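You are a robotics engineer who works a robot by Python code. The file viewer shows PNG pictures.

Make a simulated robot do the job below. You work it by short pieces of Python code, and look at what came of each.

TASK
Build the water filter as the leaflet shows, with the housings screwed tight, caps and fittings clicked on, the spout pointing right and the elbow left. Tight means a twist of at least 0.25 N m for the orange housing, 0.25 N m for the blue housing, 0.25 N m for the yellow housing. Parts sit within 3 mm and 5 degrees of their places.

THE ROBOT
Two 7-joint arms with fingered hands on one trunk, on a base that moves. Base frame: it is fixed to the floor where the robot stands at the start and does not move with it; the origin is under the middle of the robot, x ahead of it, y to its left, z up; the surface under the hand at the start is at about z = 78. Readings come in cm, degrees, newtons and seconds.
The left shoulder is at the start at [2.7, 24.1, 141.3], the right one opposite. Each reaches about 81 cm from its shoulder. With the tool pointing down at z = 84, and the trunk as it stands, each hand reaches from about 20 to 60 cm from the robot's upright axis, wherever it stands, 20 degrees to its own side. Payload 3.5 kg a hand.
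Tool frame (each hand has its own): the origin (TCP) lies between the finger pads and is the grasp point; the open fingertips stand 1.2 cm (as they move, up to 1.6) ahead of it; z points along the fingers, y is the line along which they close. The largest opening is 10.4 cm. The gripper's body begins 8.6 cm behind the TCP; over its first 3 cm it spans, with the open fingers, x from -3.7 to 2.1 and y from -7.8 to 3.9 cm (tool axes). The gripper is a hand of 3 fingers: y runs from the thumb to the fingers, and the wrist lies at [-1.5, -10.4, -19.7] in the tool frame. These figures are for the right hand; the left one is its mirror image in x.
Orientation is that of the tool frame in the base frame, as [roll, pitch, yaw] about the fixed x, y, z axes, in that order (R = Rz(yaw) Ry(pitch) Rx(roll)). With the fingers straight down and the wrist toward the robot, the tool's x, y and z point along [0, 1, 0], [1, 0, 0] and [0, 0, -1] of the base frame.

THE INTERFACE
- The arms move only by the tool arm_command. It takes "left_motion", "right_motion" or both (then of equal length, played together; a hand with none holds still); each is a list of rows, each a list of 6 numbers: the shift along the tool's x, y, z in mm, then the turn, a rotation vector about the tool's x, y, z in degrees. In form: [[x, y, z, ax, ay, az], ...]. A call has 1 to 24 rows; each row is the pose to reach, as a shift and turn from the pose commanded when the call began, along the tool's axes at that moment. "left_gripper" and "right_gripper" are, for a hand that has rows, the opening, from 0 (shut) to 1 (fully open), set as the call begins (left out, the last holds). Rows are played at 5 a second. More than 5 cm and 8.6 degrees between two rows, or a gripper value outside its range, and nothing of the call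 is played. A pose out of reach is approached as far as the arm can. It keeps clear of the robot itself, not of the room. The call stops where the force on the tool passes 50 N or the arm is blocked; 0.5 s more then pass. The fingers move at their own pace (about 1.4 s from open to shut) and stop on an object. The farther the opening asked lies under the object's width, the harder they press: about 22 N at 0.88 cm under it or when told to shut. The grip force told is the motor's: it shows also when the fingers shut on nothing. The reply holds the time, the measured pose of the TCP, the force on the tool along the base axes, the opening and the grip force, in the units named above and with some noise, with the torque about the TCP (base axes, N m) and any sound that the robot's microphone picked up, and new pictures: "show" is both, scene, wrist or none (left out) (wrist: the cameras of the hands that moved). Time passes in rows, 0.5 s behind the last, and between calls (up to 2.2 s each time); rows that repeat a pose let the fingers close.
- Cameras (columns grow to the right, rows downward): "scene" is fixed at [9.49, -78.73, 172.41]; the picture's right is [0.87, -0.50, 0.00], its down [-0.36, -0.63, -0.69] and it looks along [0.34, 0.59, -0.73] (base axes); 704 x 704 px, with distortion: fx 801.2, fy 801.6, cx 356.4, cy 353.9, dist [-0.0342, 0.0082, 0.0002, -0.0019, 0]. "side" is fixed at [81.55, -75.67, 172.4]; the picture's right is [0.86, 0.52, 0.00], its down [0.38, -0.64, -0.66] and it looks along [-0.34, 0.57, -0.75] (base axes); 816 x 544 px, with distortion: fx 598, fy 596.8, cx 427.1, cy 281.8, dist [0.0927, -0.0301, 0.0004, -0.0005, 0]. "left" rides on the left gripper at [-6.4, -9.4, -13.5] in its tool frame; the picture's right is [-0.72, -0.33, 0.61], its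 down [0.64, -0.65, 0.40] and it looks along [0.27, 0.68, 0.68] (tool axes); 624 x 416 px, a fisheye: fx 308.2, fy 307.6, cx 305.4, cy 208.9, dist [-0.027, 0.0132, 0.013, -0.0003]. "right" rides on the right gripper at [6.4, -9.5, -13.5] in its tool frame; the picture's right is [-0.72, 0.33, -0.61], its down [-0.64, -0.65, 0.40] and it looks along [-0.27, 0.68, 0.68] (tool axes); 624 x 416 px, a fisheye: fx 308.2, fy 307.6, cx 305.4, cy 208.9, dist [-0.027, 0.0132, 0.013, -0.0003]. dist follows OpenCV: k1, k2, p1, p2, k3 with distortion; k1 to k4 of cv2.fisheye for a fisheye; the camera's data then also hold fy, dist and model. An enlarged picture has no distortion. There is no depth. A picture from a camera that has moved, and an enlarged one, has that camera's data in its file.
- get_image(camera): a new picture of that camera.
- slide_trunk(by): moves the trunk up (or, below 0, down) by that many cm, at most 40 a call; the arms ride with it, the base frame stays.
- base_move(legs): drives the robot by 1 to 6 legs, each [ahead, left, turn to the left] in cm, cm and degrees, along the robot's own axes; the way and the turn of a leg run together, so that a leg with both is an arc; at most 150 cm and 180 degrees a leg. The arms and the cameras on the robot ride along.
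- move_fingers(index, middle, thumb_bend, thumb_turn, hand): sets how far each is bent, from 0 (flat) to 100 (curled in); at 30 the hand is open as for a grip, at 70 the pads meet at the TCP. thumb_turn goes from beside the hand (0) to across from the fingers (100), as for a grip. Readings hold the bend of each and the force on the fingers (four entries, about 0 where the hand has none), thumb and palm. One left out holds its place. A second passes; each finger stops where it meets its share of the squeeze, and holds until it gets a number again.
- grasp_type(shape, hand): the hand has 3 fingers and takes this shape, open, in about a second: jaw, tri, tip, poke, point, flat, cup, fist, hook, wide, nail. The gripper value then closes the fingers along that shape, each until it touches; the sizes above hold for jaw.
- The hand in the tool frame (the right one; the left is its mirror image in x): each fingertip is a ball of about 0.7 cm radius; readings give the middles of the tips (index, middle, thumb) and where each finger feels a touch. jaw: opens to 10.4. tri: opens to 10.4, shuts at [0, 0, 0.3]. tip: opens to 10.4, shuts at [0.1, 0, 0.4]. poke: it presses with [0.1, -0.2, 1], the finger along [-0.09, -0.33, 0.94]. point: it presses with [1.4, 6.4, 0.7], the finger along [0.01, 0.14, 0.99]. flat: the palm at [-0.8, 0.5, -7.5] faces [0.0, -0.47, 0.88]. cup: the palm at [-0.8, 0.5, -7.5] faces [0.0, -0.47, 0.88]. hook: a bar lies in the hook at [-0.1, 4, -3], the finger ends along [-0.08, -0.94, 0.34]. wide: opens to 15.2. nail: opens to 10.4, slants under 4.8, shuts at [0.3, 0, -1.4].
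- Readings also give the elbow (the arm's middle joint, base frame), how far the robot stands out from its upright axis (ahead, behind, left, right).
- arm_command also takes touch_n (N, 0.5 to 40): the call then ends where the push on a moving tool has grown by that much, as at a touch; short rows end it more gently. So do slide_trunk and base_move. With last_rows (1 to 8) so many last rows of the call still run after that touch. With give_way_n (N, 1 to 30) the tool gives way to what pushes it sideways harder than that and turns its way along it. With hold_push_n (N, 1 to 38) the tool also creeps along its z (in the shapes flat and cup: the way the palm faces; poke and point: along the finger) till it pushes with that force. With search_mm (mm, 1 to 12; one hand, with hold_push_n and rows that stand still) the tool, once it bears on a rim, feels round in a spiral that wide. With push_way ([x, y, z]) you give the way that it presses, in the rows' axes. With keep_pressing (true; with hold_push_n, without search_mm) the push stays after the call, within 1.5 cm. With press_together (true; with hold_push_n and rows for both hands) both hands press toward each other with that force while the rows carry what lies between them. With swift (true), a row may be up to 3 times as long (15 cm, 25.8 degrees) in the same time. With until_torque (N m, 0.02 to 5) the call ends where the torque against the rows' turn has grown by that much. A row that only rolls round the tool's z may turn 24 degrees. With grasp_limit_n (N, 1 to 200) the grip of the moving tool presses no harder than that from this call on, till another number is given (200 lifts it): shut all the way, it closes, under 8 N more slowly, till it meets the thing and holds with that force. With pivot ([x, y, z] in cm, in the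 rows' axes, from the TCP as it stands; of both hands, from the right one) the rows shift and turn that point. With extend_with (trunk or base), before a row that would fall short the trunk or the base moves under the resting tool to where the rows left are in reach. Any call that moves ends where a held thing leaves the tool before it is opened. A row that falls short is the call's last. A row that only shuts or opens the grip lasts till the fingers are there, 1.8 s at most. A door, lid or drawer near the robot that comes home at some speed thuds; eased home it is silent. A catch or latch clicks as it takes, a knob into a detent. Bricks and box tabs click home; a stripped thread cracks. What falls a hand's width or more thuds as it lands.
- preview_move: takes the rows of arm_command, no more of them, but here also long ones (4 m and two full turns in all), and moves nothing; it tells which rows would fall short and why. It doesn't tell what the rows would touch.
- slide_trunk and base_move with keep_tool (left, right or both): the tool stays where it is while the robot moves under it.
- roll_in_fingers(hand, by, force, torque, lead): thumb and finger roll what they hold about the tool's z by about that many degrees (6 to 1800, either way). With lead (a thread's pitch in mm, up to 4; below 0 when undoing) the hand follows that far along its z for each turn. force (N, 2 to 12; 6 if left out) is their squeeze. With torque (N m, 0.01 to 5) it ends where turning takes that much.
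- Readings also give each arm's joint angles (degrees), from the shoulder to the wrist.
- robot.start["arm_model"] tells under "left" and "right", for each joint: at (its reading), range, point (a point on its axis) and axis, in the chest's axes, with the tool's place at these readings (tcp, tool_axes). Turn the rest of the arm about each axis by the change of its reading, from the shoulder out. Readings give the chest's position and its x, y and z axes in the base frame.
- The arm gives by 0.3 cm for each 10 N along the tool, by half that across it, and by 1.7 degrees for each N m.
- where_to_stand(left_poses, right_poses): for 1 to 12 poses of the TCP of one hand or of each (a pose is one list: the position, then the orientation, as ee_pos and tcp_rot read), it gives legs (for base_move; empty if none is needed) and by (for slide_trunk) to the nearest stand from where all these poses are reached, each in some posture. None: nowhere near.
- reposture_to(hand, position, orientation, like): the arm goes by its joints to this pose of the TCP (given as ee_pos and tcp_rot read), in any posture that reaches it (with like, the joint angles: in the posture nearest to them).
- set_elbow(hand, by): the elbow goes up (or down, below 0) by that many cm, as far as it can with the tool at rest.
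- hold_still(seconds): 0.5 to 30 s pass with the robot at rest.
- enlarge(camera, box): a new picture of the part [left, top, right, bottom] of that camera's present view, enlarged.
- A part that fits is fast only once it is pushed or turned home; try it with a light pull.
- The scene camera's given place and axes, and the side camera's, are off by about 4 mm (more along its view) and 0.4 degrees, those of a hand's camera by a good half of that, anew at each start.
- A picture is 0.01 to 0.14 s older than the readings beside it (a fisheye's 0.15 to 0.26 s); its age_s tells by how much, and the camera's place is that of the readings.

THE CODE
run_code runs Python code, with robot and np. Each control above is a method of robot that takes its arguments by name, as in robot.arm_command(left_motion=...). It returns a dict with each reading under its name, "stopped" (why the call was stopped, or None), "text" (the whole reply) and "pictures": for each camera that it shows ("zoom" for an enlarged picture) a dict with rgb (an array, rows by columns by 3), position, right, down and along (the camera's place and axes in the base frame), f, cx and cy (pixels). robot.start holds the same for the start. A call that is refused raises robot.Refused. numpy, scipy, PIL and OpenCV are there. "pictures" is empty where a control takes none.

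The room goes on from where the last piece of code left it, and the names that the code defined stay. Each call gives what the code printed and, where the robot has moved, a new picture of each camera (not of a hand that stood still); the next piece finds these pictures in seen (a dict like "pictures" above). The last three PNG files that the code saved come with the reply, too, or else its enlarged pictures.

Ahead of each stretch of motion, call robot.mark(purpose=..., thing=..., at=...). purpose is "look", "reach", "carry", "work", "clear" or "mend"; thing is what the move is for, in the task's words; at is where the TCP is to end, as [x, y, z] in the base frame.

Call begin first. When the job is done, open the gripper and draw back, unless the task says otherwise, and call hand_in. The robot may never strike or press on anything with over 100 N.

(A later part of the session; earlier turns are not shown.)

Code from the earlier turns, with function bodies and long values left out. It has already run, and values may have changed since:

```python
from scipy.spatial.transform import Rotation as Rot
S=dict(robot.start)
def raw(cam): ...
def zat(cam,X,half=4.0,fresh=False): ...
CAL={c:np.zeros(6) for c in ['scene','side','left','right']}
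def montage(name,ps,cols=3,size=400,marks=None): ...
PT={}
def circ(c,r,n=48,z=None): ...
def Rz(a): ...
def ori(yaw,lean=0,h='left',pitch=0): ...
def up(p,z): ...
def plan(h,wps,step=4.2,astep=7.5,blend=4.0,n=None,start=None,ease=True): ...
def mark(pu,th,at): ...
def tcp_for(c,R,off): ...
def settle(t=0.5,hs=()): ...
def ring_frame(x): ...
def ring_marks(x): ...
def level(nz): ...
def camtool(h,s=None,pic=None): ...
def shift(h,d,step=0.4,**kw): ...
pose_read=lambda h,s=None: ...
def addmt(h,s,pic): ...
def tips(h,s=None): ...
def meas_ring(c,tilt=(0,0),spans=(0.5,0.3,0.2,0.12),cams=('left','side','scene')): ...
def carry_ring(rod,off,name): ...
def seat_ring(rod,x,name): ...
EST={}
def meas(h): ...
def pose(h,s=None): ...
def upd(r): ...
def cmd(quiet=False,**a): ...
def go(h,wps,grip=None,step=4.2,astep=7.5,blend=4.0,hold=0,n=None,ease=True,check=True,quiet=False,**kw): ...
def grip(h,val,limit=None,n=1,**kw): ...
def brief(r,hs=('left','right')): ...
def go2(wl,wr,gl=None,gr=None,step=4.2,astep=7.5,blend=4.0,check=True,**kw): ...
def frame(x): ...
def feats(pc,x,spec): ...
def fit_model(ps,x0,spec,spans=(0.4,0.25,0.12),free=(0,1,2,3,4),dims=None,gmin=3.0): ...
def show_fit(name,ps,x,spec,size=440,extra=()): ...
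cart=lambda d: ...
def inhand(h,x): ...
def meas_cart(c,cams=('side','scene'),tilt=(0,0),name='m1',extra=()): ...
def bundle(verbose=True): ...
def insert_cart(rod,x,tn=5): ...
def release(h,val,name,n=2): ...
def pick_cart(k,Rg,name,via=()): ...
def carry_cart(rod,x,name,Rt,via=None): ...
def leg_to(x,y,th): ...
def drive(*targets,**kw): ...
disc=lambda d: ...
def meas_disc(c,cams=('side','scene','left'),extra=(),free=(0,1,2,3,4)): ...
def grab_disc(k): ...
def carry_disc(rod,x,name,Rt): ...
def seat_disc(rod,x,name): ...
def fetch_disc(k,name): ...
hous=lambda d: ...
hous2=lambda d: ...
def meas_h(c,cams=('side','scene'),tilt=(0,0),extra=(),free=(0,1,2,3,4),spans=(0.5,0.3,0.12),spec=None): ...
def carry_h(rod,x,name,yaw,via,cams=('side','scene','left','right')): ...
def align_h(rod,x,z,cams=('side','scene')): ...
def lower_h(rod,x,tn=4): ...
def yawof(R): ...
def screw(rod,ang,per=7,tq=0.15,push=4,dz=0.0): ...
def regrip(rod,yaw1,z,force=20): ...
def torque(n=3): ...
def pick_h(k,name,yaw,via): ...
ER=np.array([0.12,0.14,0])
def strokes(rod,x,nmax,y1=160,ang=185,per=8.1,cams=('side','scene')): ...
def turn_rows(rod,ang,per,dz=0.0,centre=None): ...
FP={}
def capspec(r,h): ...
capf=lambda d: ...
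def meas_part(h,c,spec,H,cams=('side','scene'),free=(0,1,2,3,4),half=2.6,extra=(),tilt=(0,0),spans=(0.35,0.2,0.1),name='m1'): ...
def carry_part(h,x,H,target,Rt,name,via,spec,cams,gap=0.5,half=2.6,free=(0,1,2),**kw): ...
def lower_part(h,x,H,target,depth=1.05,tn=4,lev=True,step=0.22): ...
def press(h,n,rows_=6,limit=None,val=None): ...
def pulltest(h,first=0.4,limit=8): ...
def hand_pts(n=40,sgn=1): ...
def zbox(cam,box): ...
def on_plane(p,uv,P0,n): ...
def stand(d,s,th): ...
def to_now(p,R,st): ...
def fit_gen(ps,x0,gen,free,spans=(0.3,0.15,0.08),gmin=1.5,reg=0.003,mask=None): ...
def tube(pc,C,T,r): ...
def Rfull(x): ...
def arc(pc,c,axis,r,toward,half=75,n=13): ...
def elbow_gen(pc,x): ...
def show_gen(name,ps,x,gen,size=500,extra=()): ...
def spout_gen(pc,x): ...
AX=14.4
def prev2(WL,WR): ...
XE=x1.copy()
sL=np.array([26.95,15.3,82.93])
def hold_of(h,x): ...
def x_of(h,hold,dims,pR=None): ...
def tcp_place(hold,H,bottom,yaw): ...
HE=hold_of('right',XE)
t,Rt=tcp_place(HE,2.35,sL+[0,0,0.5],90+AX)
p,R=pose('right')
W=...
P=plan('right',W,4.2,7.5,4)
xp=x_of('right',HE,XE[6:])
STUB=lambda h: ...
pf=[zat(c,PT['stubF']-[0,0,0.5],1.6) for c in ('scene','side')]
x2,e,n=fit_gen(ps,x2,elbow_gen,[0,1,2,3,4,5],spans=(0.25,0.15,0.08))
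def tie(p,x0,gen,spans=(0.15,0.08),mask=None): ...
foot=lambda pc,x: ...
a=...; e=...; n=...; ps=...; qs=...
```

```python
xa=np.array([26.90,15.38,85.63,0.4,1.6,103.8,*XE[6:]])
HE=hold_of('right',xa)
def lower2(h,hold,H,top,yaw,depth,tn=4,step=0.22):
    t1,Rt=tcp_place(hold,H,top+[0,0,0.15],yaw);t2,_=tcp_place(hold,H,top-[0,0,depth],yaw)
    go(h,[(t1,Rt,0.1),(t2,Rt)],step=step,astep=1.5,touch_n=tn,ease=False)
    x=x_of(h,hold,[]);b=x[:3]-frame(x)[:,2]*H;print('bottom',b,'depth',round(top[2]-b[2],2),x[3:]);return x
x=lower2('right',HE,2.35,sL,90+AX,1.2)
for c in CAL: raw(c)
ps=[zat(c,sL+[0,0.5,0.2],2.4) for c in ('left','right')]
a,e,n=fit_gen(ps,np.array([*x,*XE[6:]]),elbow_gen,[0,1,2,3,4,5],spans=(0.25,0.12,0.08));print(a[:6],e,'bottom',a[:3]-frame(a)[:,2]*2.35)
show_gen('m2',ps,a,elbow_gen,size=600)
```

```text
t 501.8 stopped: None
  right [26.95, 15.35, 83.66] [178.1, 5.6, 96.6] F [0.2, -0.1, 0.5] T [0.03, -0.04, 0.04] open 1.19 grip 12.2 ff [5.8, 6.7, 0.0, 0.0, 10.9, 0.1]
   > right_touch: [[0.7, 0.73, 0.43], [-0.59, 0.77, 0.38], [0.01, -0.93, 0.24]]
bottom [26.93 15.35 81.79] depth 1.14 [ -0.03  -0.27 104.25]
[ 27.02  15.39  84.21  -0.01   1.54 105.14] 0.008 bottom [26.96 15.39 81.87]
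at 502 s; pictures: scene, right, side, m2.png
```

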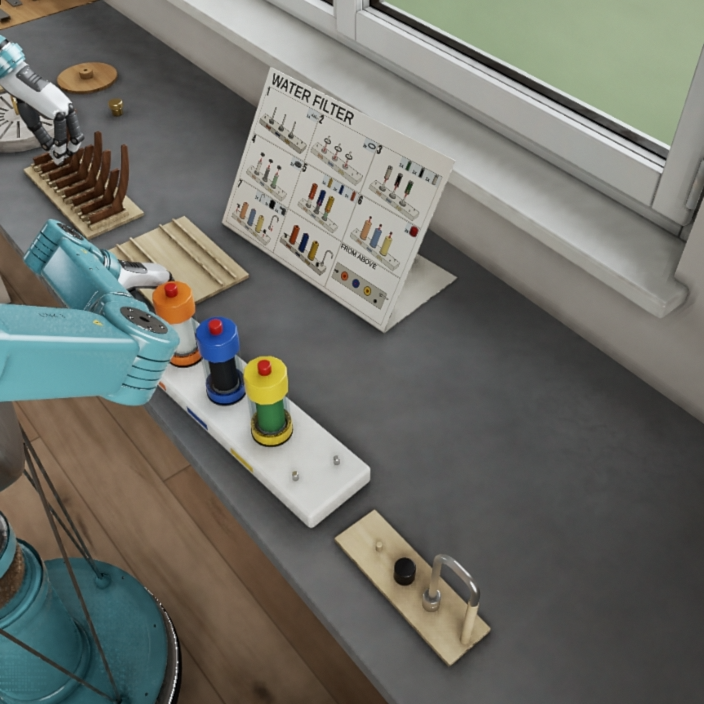

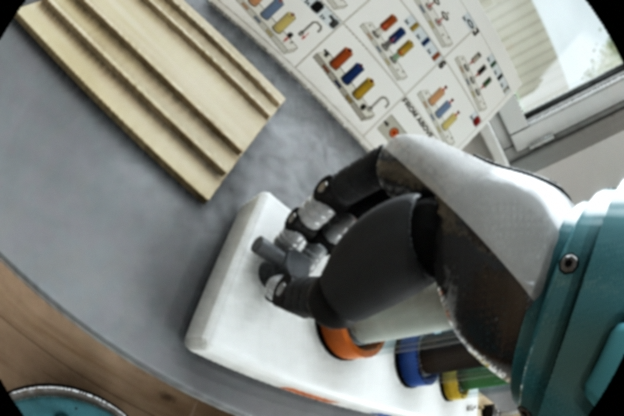

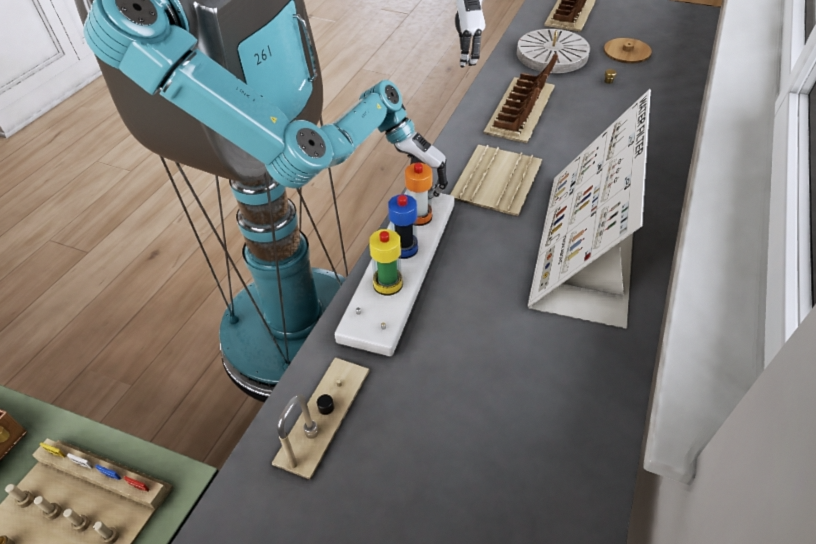

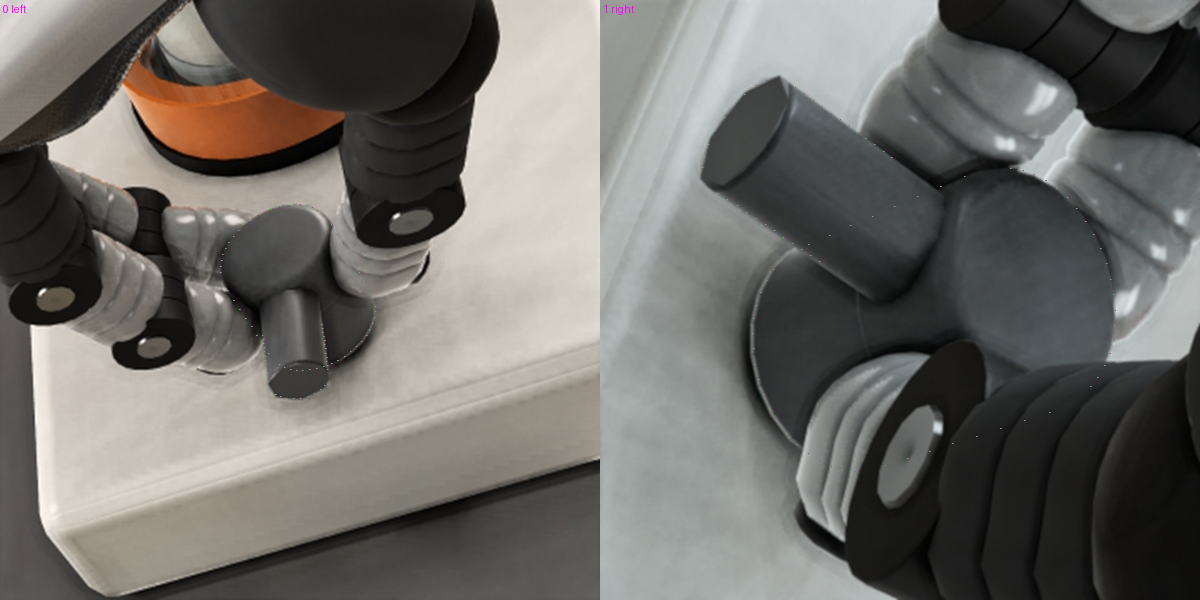

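```python
def vpress(h,n,rows_=7,limit=None):
    p,R=pose(h);a={h+'_motion':[[0]*6]*rows_,'hold_push_n':n,'push_way':[float(v) for v in R.T@[0,0,-1.]]}
    if limit: a['grasp_limit_n']=limit;a[h+'_gripper']=0.0
    r=cmd(**a);EST.pop(h,None);print('sank',round(p[2]-pose(h)[0][2],2));return r
mark('work','elbow',pose('right')[0]-[0,0,0.2])
r=vpress('right',12,8,limit=16)
for c in CAL: raw(c)
ps=[zat(c,sL+[0,0.5,0.2],2.4) for c in ('left','right')]
a,e,n=fit_gen(ps,a,elbow_gen,[0,1,2,3,4,5],spans=(0.25,0.12,0.08));print(a[:6],e,'bottom',a[:3]-frame(a)[:,2]*2.35)
show_gen('m2',ps,a,elbow_gen,size=600)
```

```text
t 503.7 stopped: None
  right [27.1, 15.37, 83.49] [177.9, 5.5, 96.7] F [-3.1, -2.0, 12.0] T [-0.02, 0.04, -0.01] open 1.17 grip 15.7 ff [6.8, 9.3, 0.0, 0.0, 17.5, 0.1]
   > right_mean force: [-1.71, -2.79, 10.32]
   > right_touch: [[0.79, 0.65, 0.38], [-0.6, 0.72, 0.54], [0.11, -1.02, 0.34]]
   > heard: snap
sank 0.18
[ 27.04  15.26  84.03  -0.56   1.16 104.4 ] 0.015 bottom [26.99 15.24 81.68]
at 504 s; pictures: scene, side, m2.png
```

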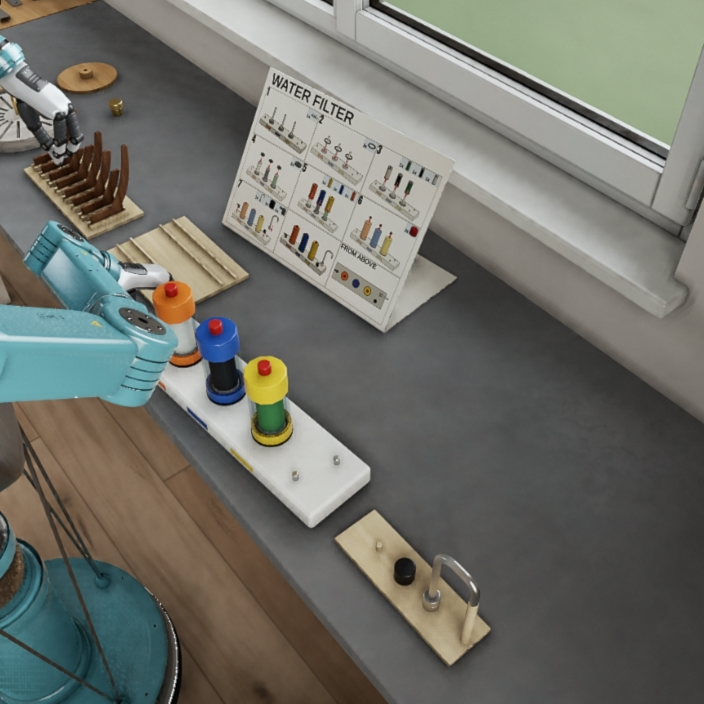

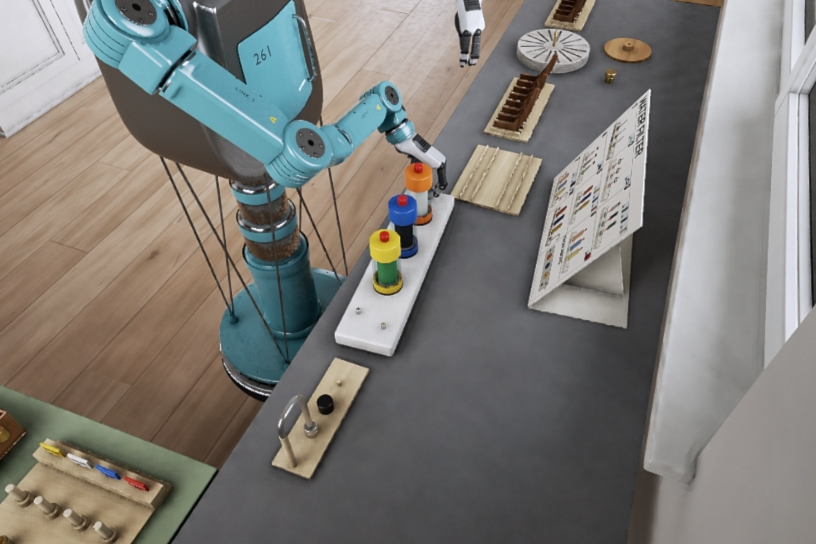

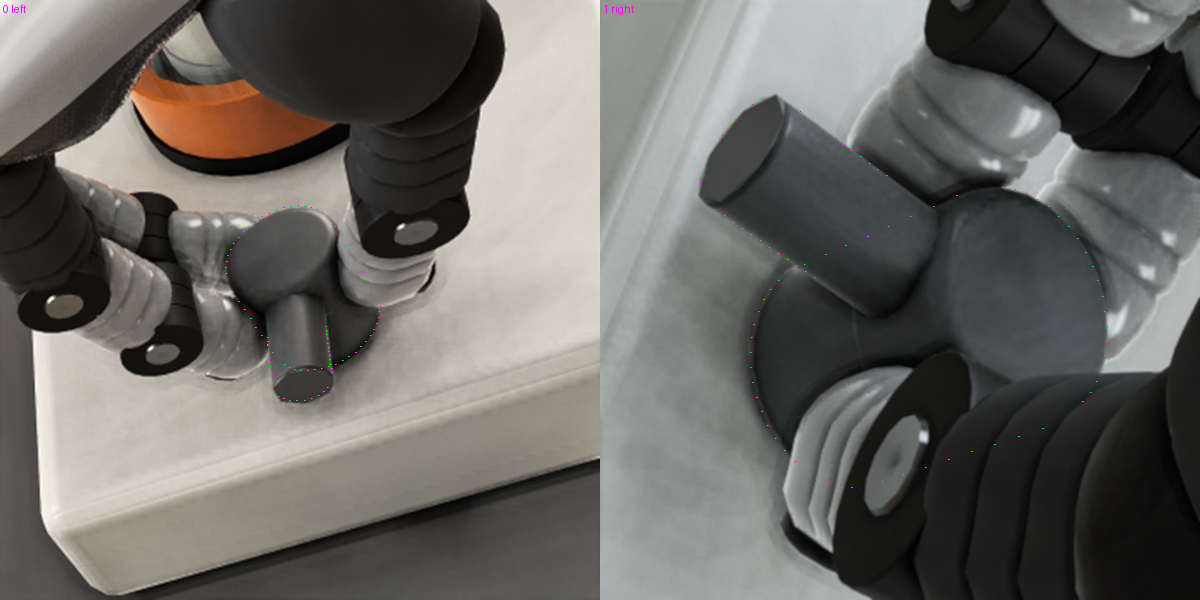

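```python
pulltest('right',first=0.45)
if S['right_contact_force'][2]<-1.5:
    release('right',0.42,'elbow');print(S['right_opening'],S['right_contact_force'])
```

```text
t 505.0 stopped: None
  right [26.99, 15.36, 83.37] [178.1, 5.7, 96.6] F [-2.3, 0.0, 3.8] T [-0.02, -0.01, 0.03] open 1.14 grip 8.0 ff [3.9, 4.6, 0.0, 0.1, 8.0, 0.0]
   > right_mean force: [-1.13, -0.98, 2.98]
   > right_touch: [[0.59, 0.67, 0.38], [-0.61, 0.7, 0.55], [0.09, -1.0, 0.3]]
t 507.2 stopped: stopped in row 7 (right hand): the force on the tool changed by as much as was asked; the commanded pose now lies on the row's line, as far along as the tool got
  right [27.1, 15.42, 83.67] [178.1, 5.7, 96.6] F [0.0, 0.1, -1.6] T [0.01, -0.02, 0.02] open 1.2 grip 7.5 ff [3.6, 3.5, 0.0, 0.1, 6.3, 0.0]
   > right_touch: [[0.67, 0.73, 0.5], [-0.56, 0.67, 0.5], [0.2, -0.95, 0.37]]
rose 0.19 Fz -1.6
4.16 [0.0, 0.3, 0.1]
at 509 s; pictures: scene, right, side
```

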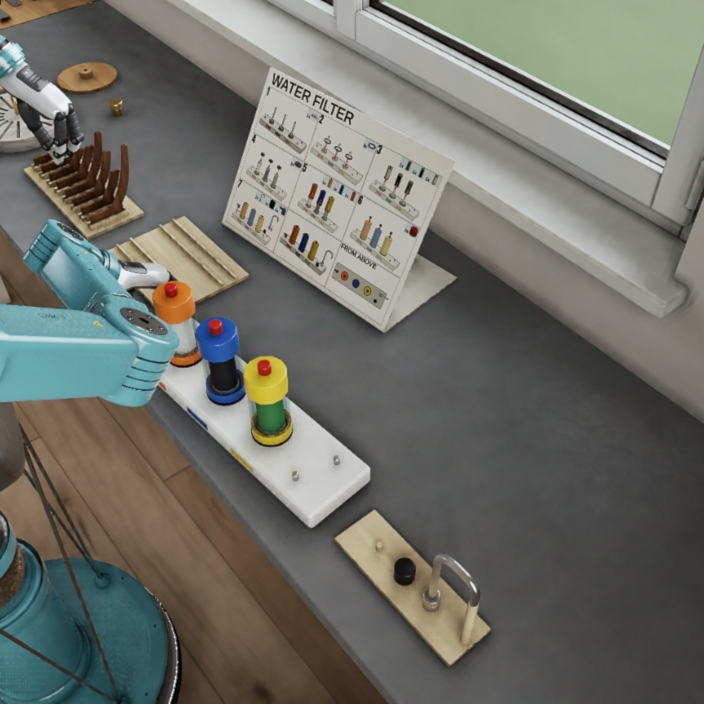

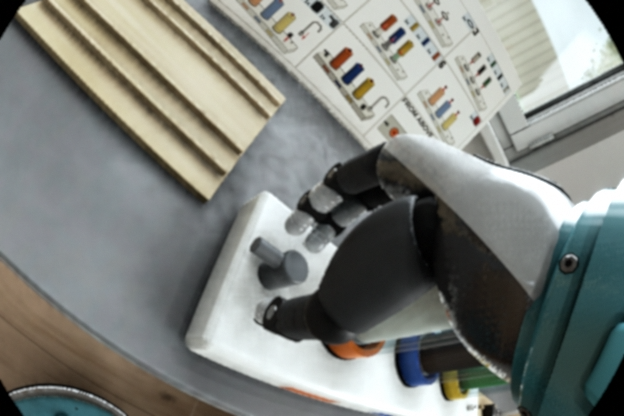

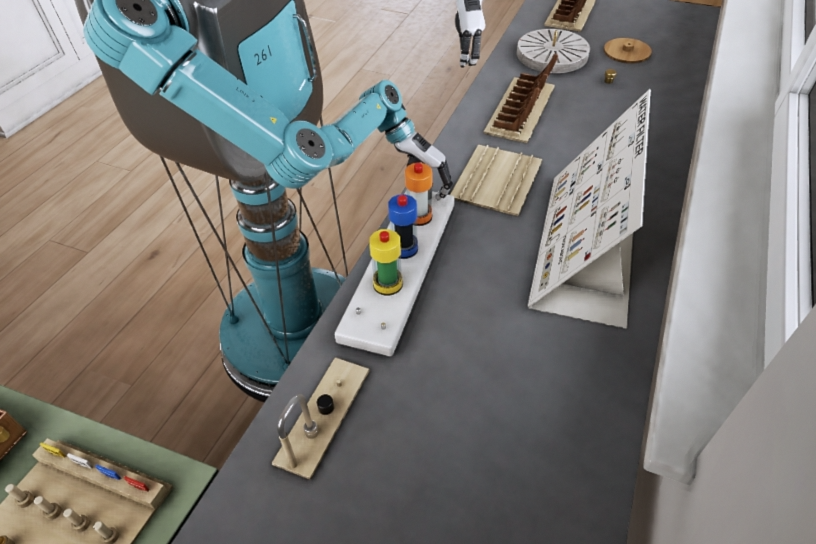

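```python
for c in CAL: raw(c)
ps=[zat(c,sL+[0,0.5,0.2],2.4) for c in ('left','right')]
a,e,n=fit_gen(ps,a,elbow_gen,[0,1,2,3,4,5],spans=(0.25,0.12,0.08));print(a[:6],e,'bottom',a[:3]-frame(a)[:,2]*2.35)
show_gen('m2',ps,a,elbow_gen,size=500);XEF=a.copy()
assert abs(a[5]-104.4)<2.5
BC=capspec(1.38,2.35);bc=FP['blackcap'][:3].copy()
Rb=ori(7,-4,'right');p,R=pose('right')
g=up(bc,80.7)+ER-Rb[:,1]*0.15
mark('reach','black cap',g)
W=[(p+[-0.1,0.6,4],R,2),(up(p,97)+[-0.5,2.6,0],R,3),(np.array([28.6,11,101.5]),R,4),(np.array([36.5,-24,101.5]),Rb,7),(up(g,90)+[-0.3,1.5,0],Rb,4),(up(g,83.5),Rb)]
P=plan('right',W,4.2,7.5,4);print(len(P));print(np.array([q[0] for q in P]))
go('right',W)
go('right',[(g,Rb)],step=1.0,hold=2)
x=meas_part('right',bc,BC,2.35,cams=('side','scene'),free=(0,1,2),half=3.2)
print(inhand('right',fit_model([zat('right',bc-[0,0,1],3)],x,BC,spans=(0.3,0.15,0.08),free=(0,1),gmin=1.5)[0]))
```

```text
[ 26.98  15.45  84.04   0.73   0.96 104.91] 0.014 bottom [26.94 15.48 81.69]
21
[[ 27.02  15.83  86.08]
 [ 26.88  16.59  90.13]
 [ 26.71  17.45  94.15]
 [ 27.05  16.42  97.92]
 [ 28.    13.07 100.1 ]
 [ 28.97   9.28 101.33]
 [ 29.89   5.27 101.5 ]
 [ 30.8    1.26 101.5 ]
 [ 31.71  -2.76 101.5 ]
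 [ 32.61  -6.78 101.5 ]
 [ 33.52 -10.8  101.5 ]
 [ 34.43 -14.81 101.5 ]
 [ 35.33 -18.83 101.43]
 [ 36.17 -22.78 100.67]
 [ 36.9  -26.48  99.04]
 [ 37.49 -29.78  96.66]
 [ 38.02 -32.91  94.04]
 [ 38.54 -35.97  91.34]
 [ 38.93 -38.14  87.89]
 [ 39.08 -38.91  84.9 ]
 [ 39.14 -39.23  83.5 ]]
t 513.3 stopped: None
  right [39.21, -39.16, 83.36] [-180.0, 3.7, 97.1] F [-0.5, -0.2, 0.6] T [0.0, -0.02, -0.01] open 4.16 grip 0.1 ff [0.0, 0.1, 0.0, 0.0, 0.0, 0.1]
t 514.5 stopped: None
  right [39.01, -39.23, 80.75] [-180.0, 3.8, 97.0] F [0.3, 0.4, -0.9] T [-0.06, -0.02, 0.02] open 4.16 grip 0.0 ff [0.1, 0.0, 0.0, 0.0, 0.0, 0.1]
   > right_mean force: [0.09, 0.22, -0.22]
part [ 39.17 -39.35  81.38   0.     0.  ] 0.008 109 bottom [ 39.17 -39.35  79.03] [-0.13  0.06 -0.59] [-0.07  0.   -1.  ]
(array([-0.16,  0.27, -0.59]), array([-0.07,  0.  , -1.  ]))
at 515 s; pictures: scene, right, side, m2.png, m1.png
```

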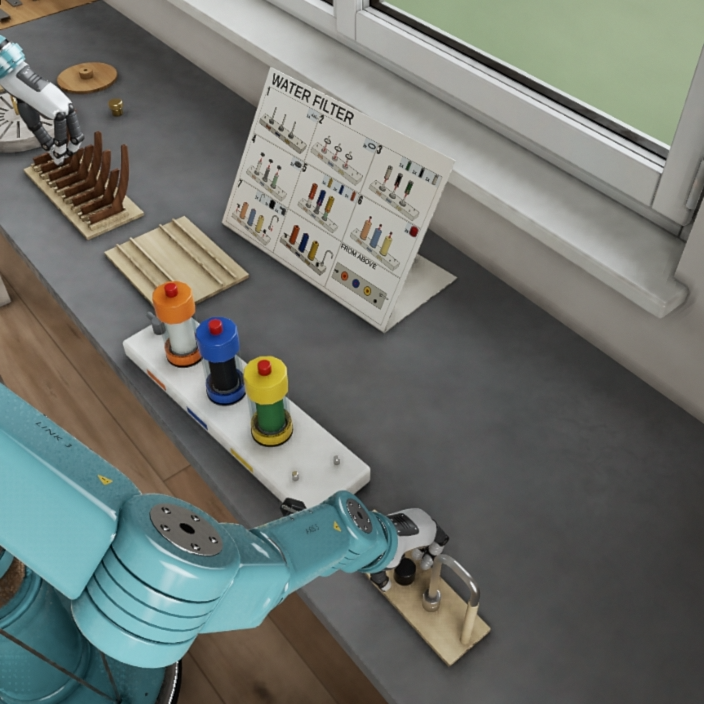

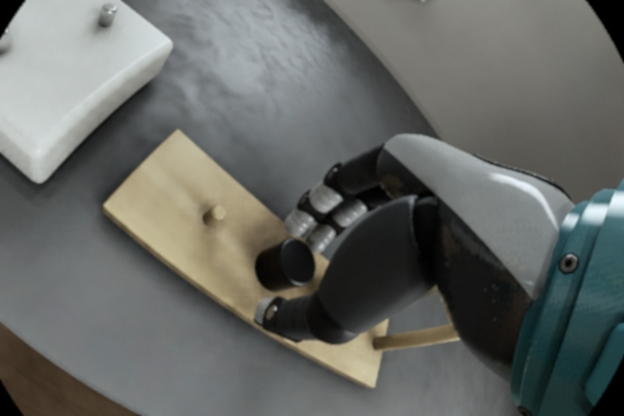

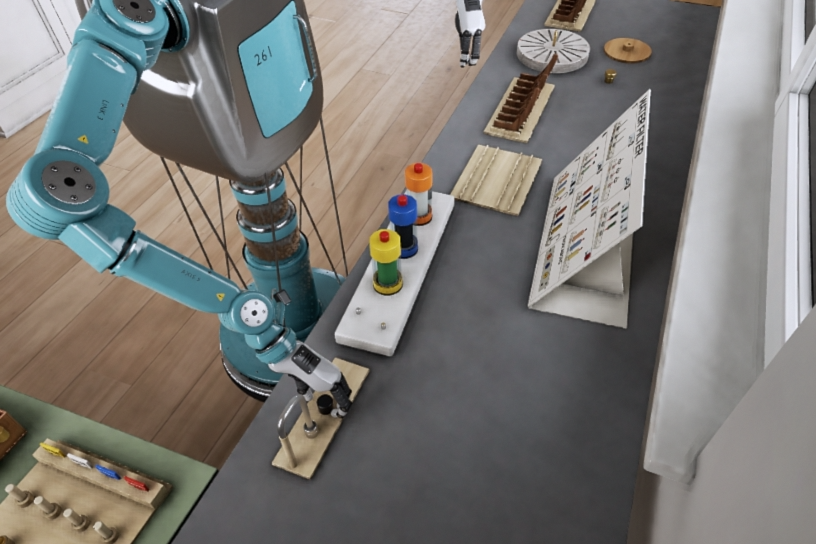

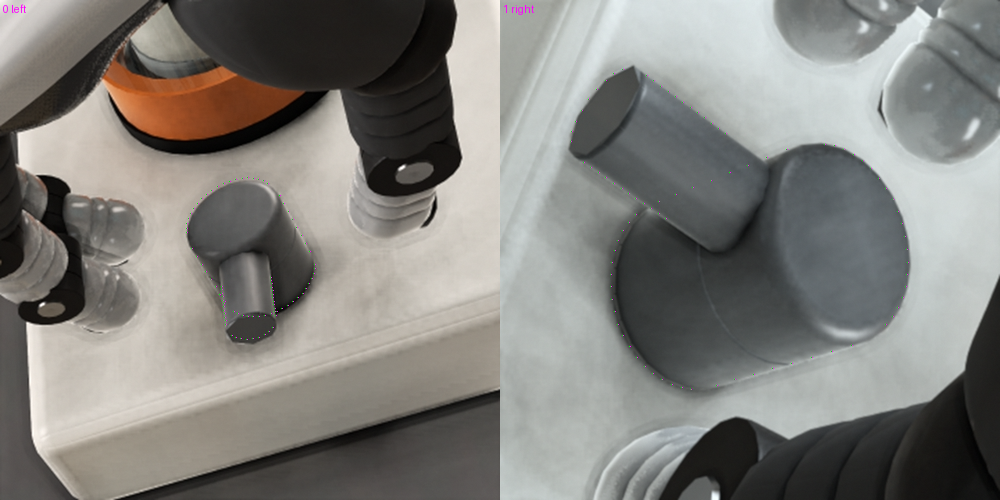

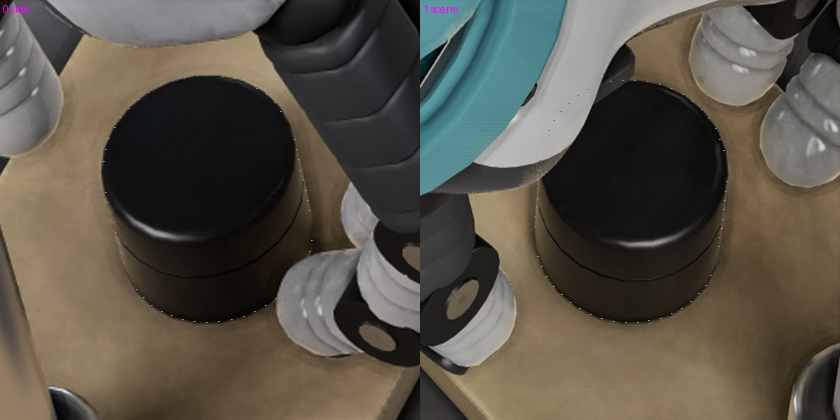

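```python
grip('right',0.0,12)
x=meas_part('right',bc,BC,2.35,cams=('side','scene'),free=(0,1,2),half=3.2,name='m2')
sN=np.array([33.12,-20.87,82.95])
p,R=pose('right')
x=carry_part('right',x,2.35,sN,R,'black cap',[(p+[0,0.1,6.5],R,3.5)],BC,('side','scene'),half=3.2,free=(0,1,2,3,4),step=3.0)
```

```text
t 516.1 stopped: None
  right [39.04, -39.29, 80.83] [-180.0, 3.8, 97.0] F [2.5, 0.9, 0.6] T [0.01, -0.06, 0.0] open 2.1 grip 12.2 ff [6.9, 5.9, 0.0, 0.0, 10.0, 0.0]
   > right_mean force: [1.06, 0.23, -0.06]
   > right_touch: [[0.78, 1.43, 0.48], [-0.7, 1.37, 0.41], [-0.01, -1.19, 0.27]]
part [ 39.1  -39.35  81.38   0.     0.  ] 0.01 101 bottom [ 39.1  -39.35  79.03] [-0.12 -0.   -0.56] [-0.07  0.   -1.  ]
t 518.6 stopped: None
  right [33.27, -20.63, 85.08] [-180.0, 3.8, 97.0] F [0.3, 0.2, -0.7] T [0.02, 0.01, 0.0] open 1.93 grip 12.1 ff [5.8, 5.8, 0.0, 0.0, 11.4, 0.0]
   > right_mean force: [0.57, -0.11, -0.21]
   > right_touch: [[0.6, 1.28, 0.56], [-0.71, 1.21, 0.4], [-0.03, -1.31, 0.3]]
predicted bottom [ 33.2  -20.79  83.34] target [ 33.12 -20.87  82.95]
part [ 33.2  -20.83  85.64   0.19  -0.42] 0.007 111 bottom [ 33.22 -20.82  83.29] [-0.15 -0.01 -0.51] [-0.07 -0.01 -1.  ]
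at 519 s; pictures: scene, right, side, m2.png, m1.png
```

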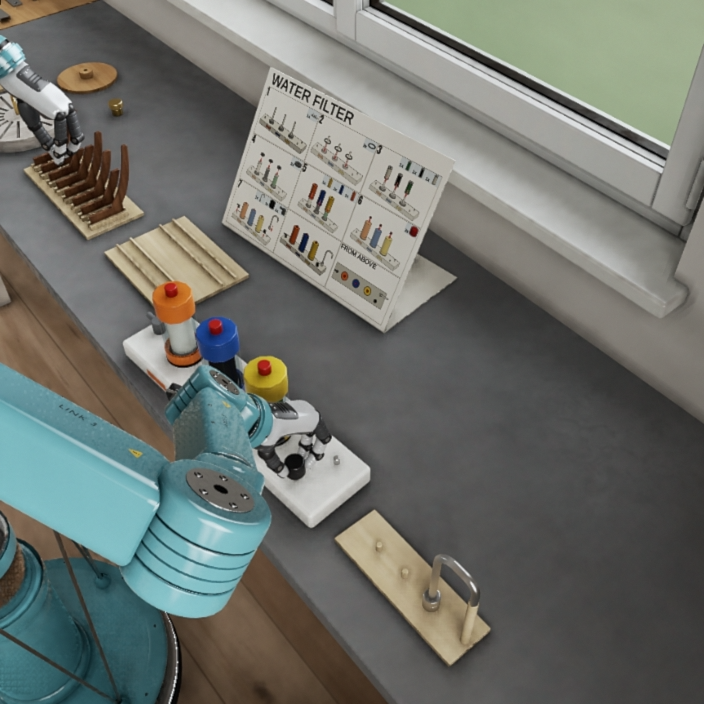

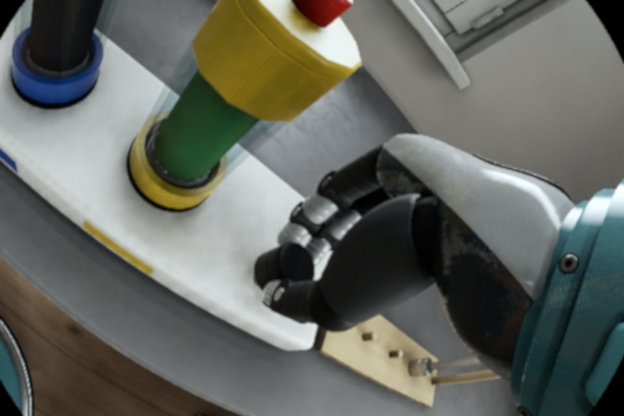

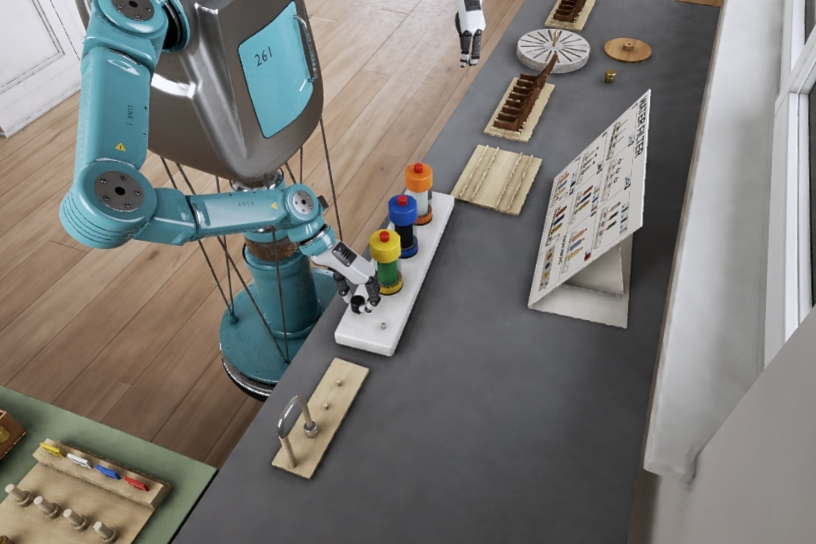

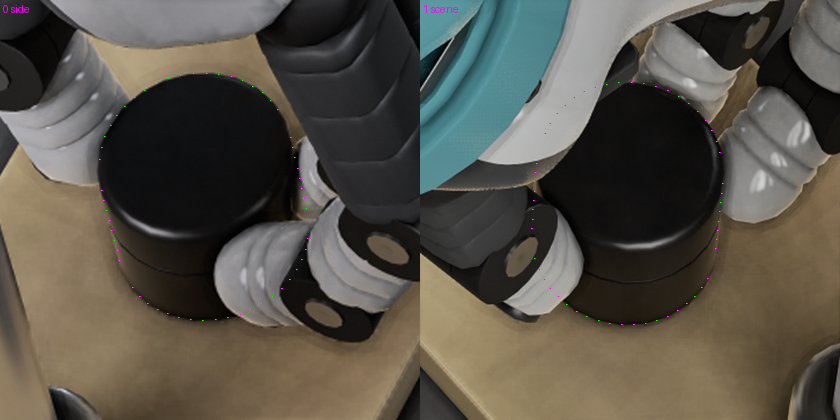

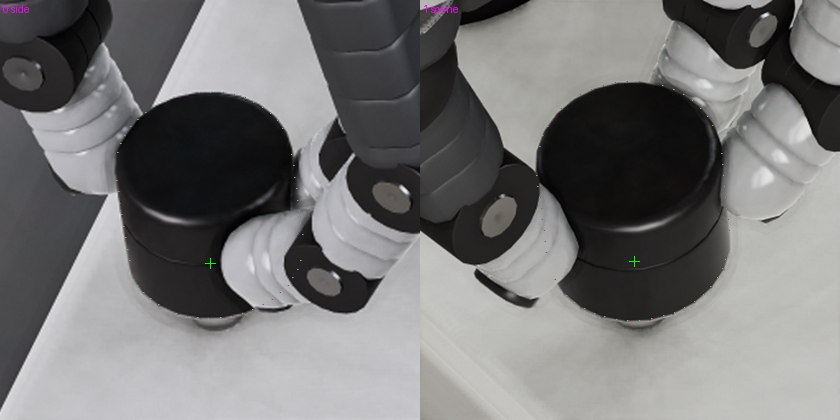

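```python
b,top=lower_part('right',x,2.35,sN,depth=1.2,tn=4,lev=False)
if sN[2]-b[2]>0.8:
    mark('work','black cap',pose('right')[0]-[0,0,0.2])
    r=vpress('right',12,8,limit=16)
xx=meas_part('right',up(sN,84.1),BC,2.35,cams=('side','scene'),free=(0,1,2,3,4),half=3.2)
```

```text
t 521.0 stopped: stopped in row 8 (right hand): the force on the tool changed by as much as was asked; the commanded pose now lies on the row's line, as far along as the tool got
  right [33.26, -20.8, 83.6] [-180.0, 3.8, 97.0] F [0.6, 0.3, 1.3] T [0.02, -0.02, -0.02] open 1.94 grip 11.9 ff [6.7, 6.4, 0.0, 0.1, 11.3, 0.1]
   > right_touch: [[0.61, 1.3, 0.53], [-0.7, 1.21, 0.37], [0.02, -1.32, 0.38]]
bottom [ 33.22 -20.9   81.8 ] depth on pin 1.15
t 522.8 stopped: None
  right [33.18, -20.66, 83.42] [179.8, 4.0, 97.2] F [1.5, -0.3, 11.0] T [-0.01, 0.01, -0.04] open 2.02 grip 16.1 ff [10.2, 10.1, 0.0, 0.0, 17.4, 0.0]
   > right_mean force: [1.0, 0.29, 9.32]
   > right_touch: [[0.57, 1.29, 0.41], [-0.82, 1.29, 0.43], [-0.03, -1.3, 0.29]]
   > heard: snap
sank 0.22
part [ 33.12 -20.89  84.17   0.55  -0.37] 0.006 112 bottom [ 33.13 -20.86  81.82] [-0.24 -0.12 -0.74] [-0.08 -0.   -1.  ]
at 523 s; pictures: scene, right, side, m1.png
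```

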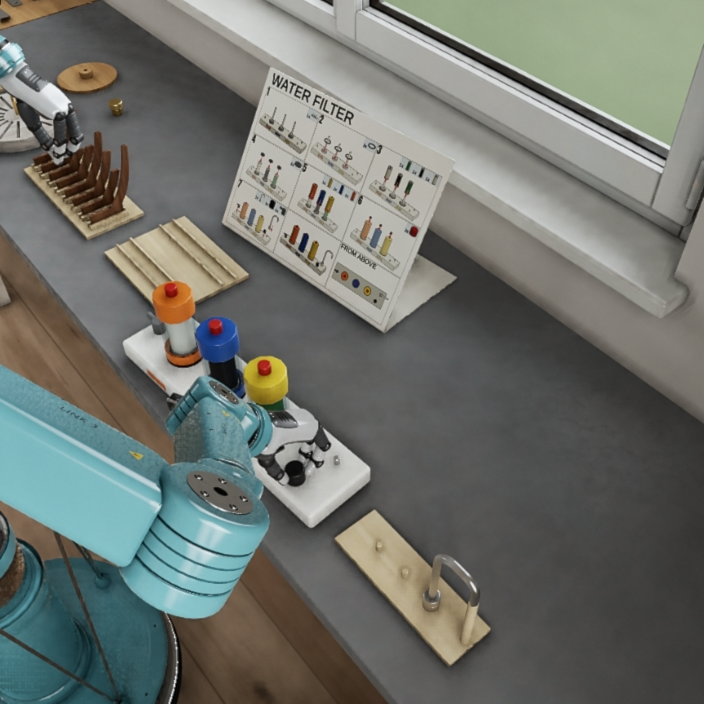

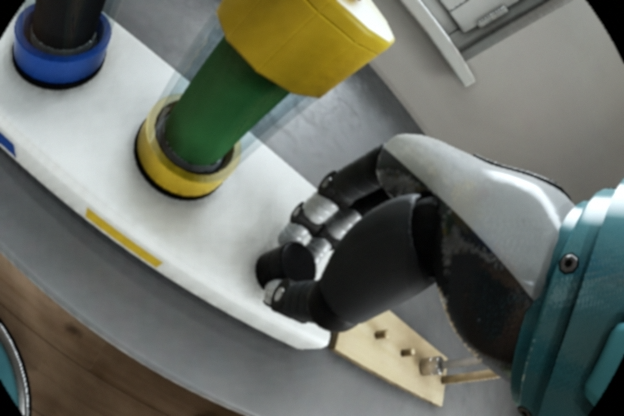

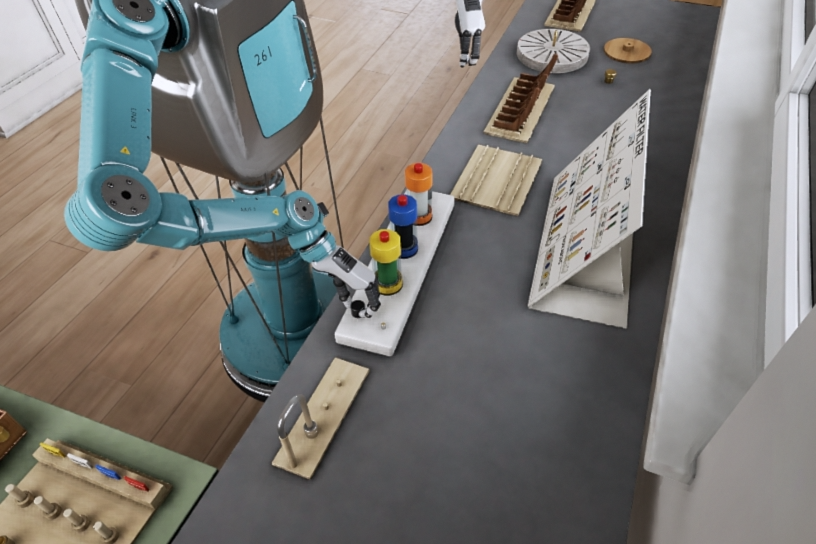

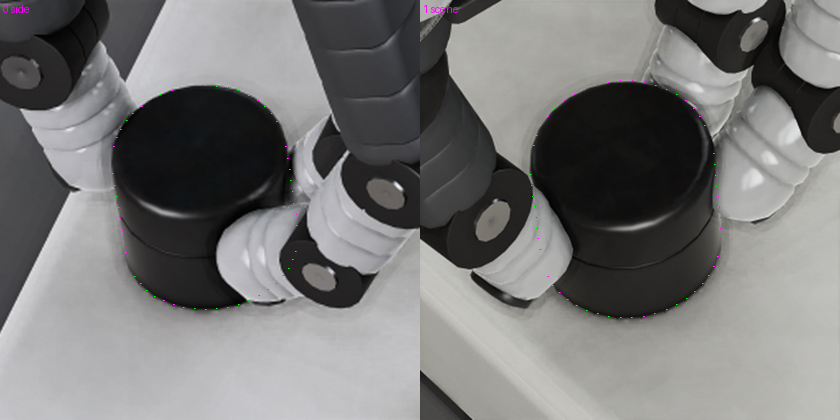

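```python
pulltest('right',first=0.45)
if S['right_contact_force'][2]<-1.2:
    release('right',0.38,'black cap');print(S['right_opening'],S['right_contact_force'])
def arch(x,a):
    hz,ra,rb,pw=x[9:13];c=np.cos(a);s=np.sin(a);rho=(np.abs(c)**pw+np.abs(s)**pw)**(-1/pw)
    return ra*(1-rho*c),hz+rb*rho*s
def spout_gen(pc,x):
    R=Rfull(x);d=R[:,0];u=R[:,2];r,H,rt,hz,ra=x[6:11]
    X1,T1=feats(pc,x,[('side',r,-0.25,-2.1),('near',r,-H)])
    s=np.linspace(1.2,hz,16);a=np.radians(np.linspace(8,180,24));s2=np.linspace(0.2,0.8,3)
    l,h=arch(x,a);l2,h2=arch(x,a-0.01);Ta=np.outer(l-l2,d)+np.outer(h-h2,u);Ta/=np.linalg.norm(Ta,axis=1)[:,None]
    C=np.concatenate([x[:3]+np.outer(s,u),x[:3]+np.outer(l,d)+np.outer(h,u),x[:3]+u*hz+2*ra*d-np.outer(s2,u)])
    T=np.concatenate([np.tile(u,(16,1)),Ta,np.tile(-u,(3,1))])
    X2,T2=tube(pc,C,T,rt);return np.concatenate([X1,X2]),np.concatenate([T1,T2])
for c in CAL: raw(c)
ps=[zat(c,[40.5,-47,86.5],6.5) for c in ('scene','side')]
xs,e,n=fit_gen(ps,[40.01,-44.27,81.24,0,0,-80.2,1.05,2.22,0.49,8.9,3.0,2.5,2.1],spout_gen,[0,1,3,4,5,6,7,8,9,10,11,12],spans=(0.3,0.2,0.1,0.06));print(xs,e,n);show_gen('m2',ps,xs,spout_gen,size=760)
a=np.radians(np.arange(0,181,15));l,h=arch(xs,a);l2,h2=arch(xs,a+0.01);print(np.c_[np.degrees(a),l,h+xs[2],np.degrees(np.arctan2(h2-h,l2-l))])
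```

```text
t 524.1 stopped: None
  right [33.12, -20.68, 83.53] [179.9, 4.1, 97.1] F [2.9, 0.5, 5.0] T [-0.02, -0.02, -0.06] open 1.91 grip 8.3 ff [6.6, 6.9, 0.1, 0.0, 8.9, 0.0]
   > right_mean force: [2.15, 0.28, 4.71]
   > right_touch: [[0.63, 1.41, 0.49], [-0.59, 1.22, 0.54], [-0.02, -1.23, 0.32]]
t 526.2 stopped: stopped in row 7 (right hand): the force on the tool changed by as much as was asked; the commanded pose now lies on the row's line, as far along as the tool got
  right [33.07, -20.73, 83.76] [-179.8, 4.1, 97.1] F [1.9, 1.4, -1.6] T [0.02, -0.03, -0.02] open 1.91 grip 8.1 ff [5.7, 5.8, 0.1, 0.0, 7.7, 0.1]
   > right_touch: [[0.62, 1.36, 0.47], [-0.61, 1.28, 0.49], [-0.06, -1.19, 0.28]]
rose 0.3 Fz -1.6
3.99 [-0.3, 0.1, 0.7]
[ 40.01 -44.28  81.24   0.24  -0.01 -80.34   1.08   2.01   0.49   8.4    3.     2.89   2.06] 0.004 236
[[  0.     0.    89.64  89.79]
 [ 15.     0.09  90.39  75.37]
 [ 30.     0.38  91.1   59.63]
 [ 45.     0.86  91.71  43.61]
 [ 60.     1.49  92.17  27.92]
 [ 75.     2.22  92.44  13.05]
 [ 90.     3.    92.53  -0.2 ]
 [105.     3.78  92.44 -13.6 ]
 [120.     4.51  92.17 -28.5 ]
 [135.     5.15  91.71 -44.22]
 [150.     5.62  91.1  -60.25]
 [165.     5.91  90.39 -75.96]
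 [180.     6.    89.64 -90.21]]
at 528 s; pictures: scene, right, side, m2.png
```

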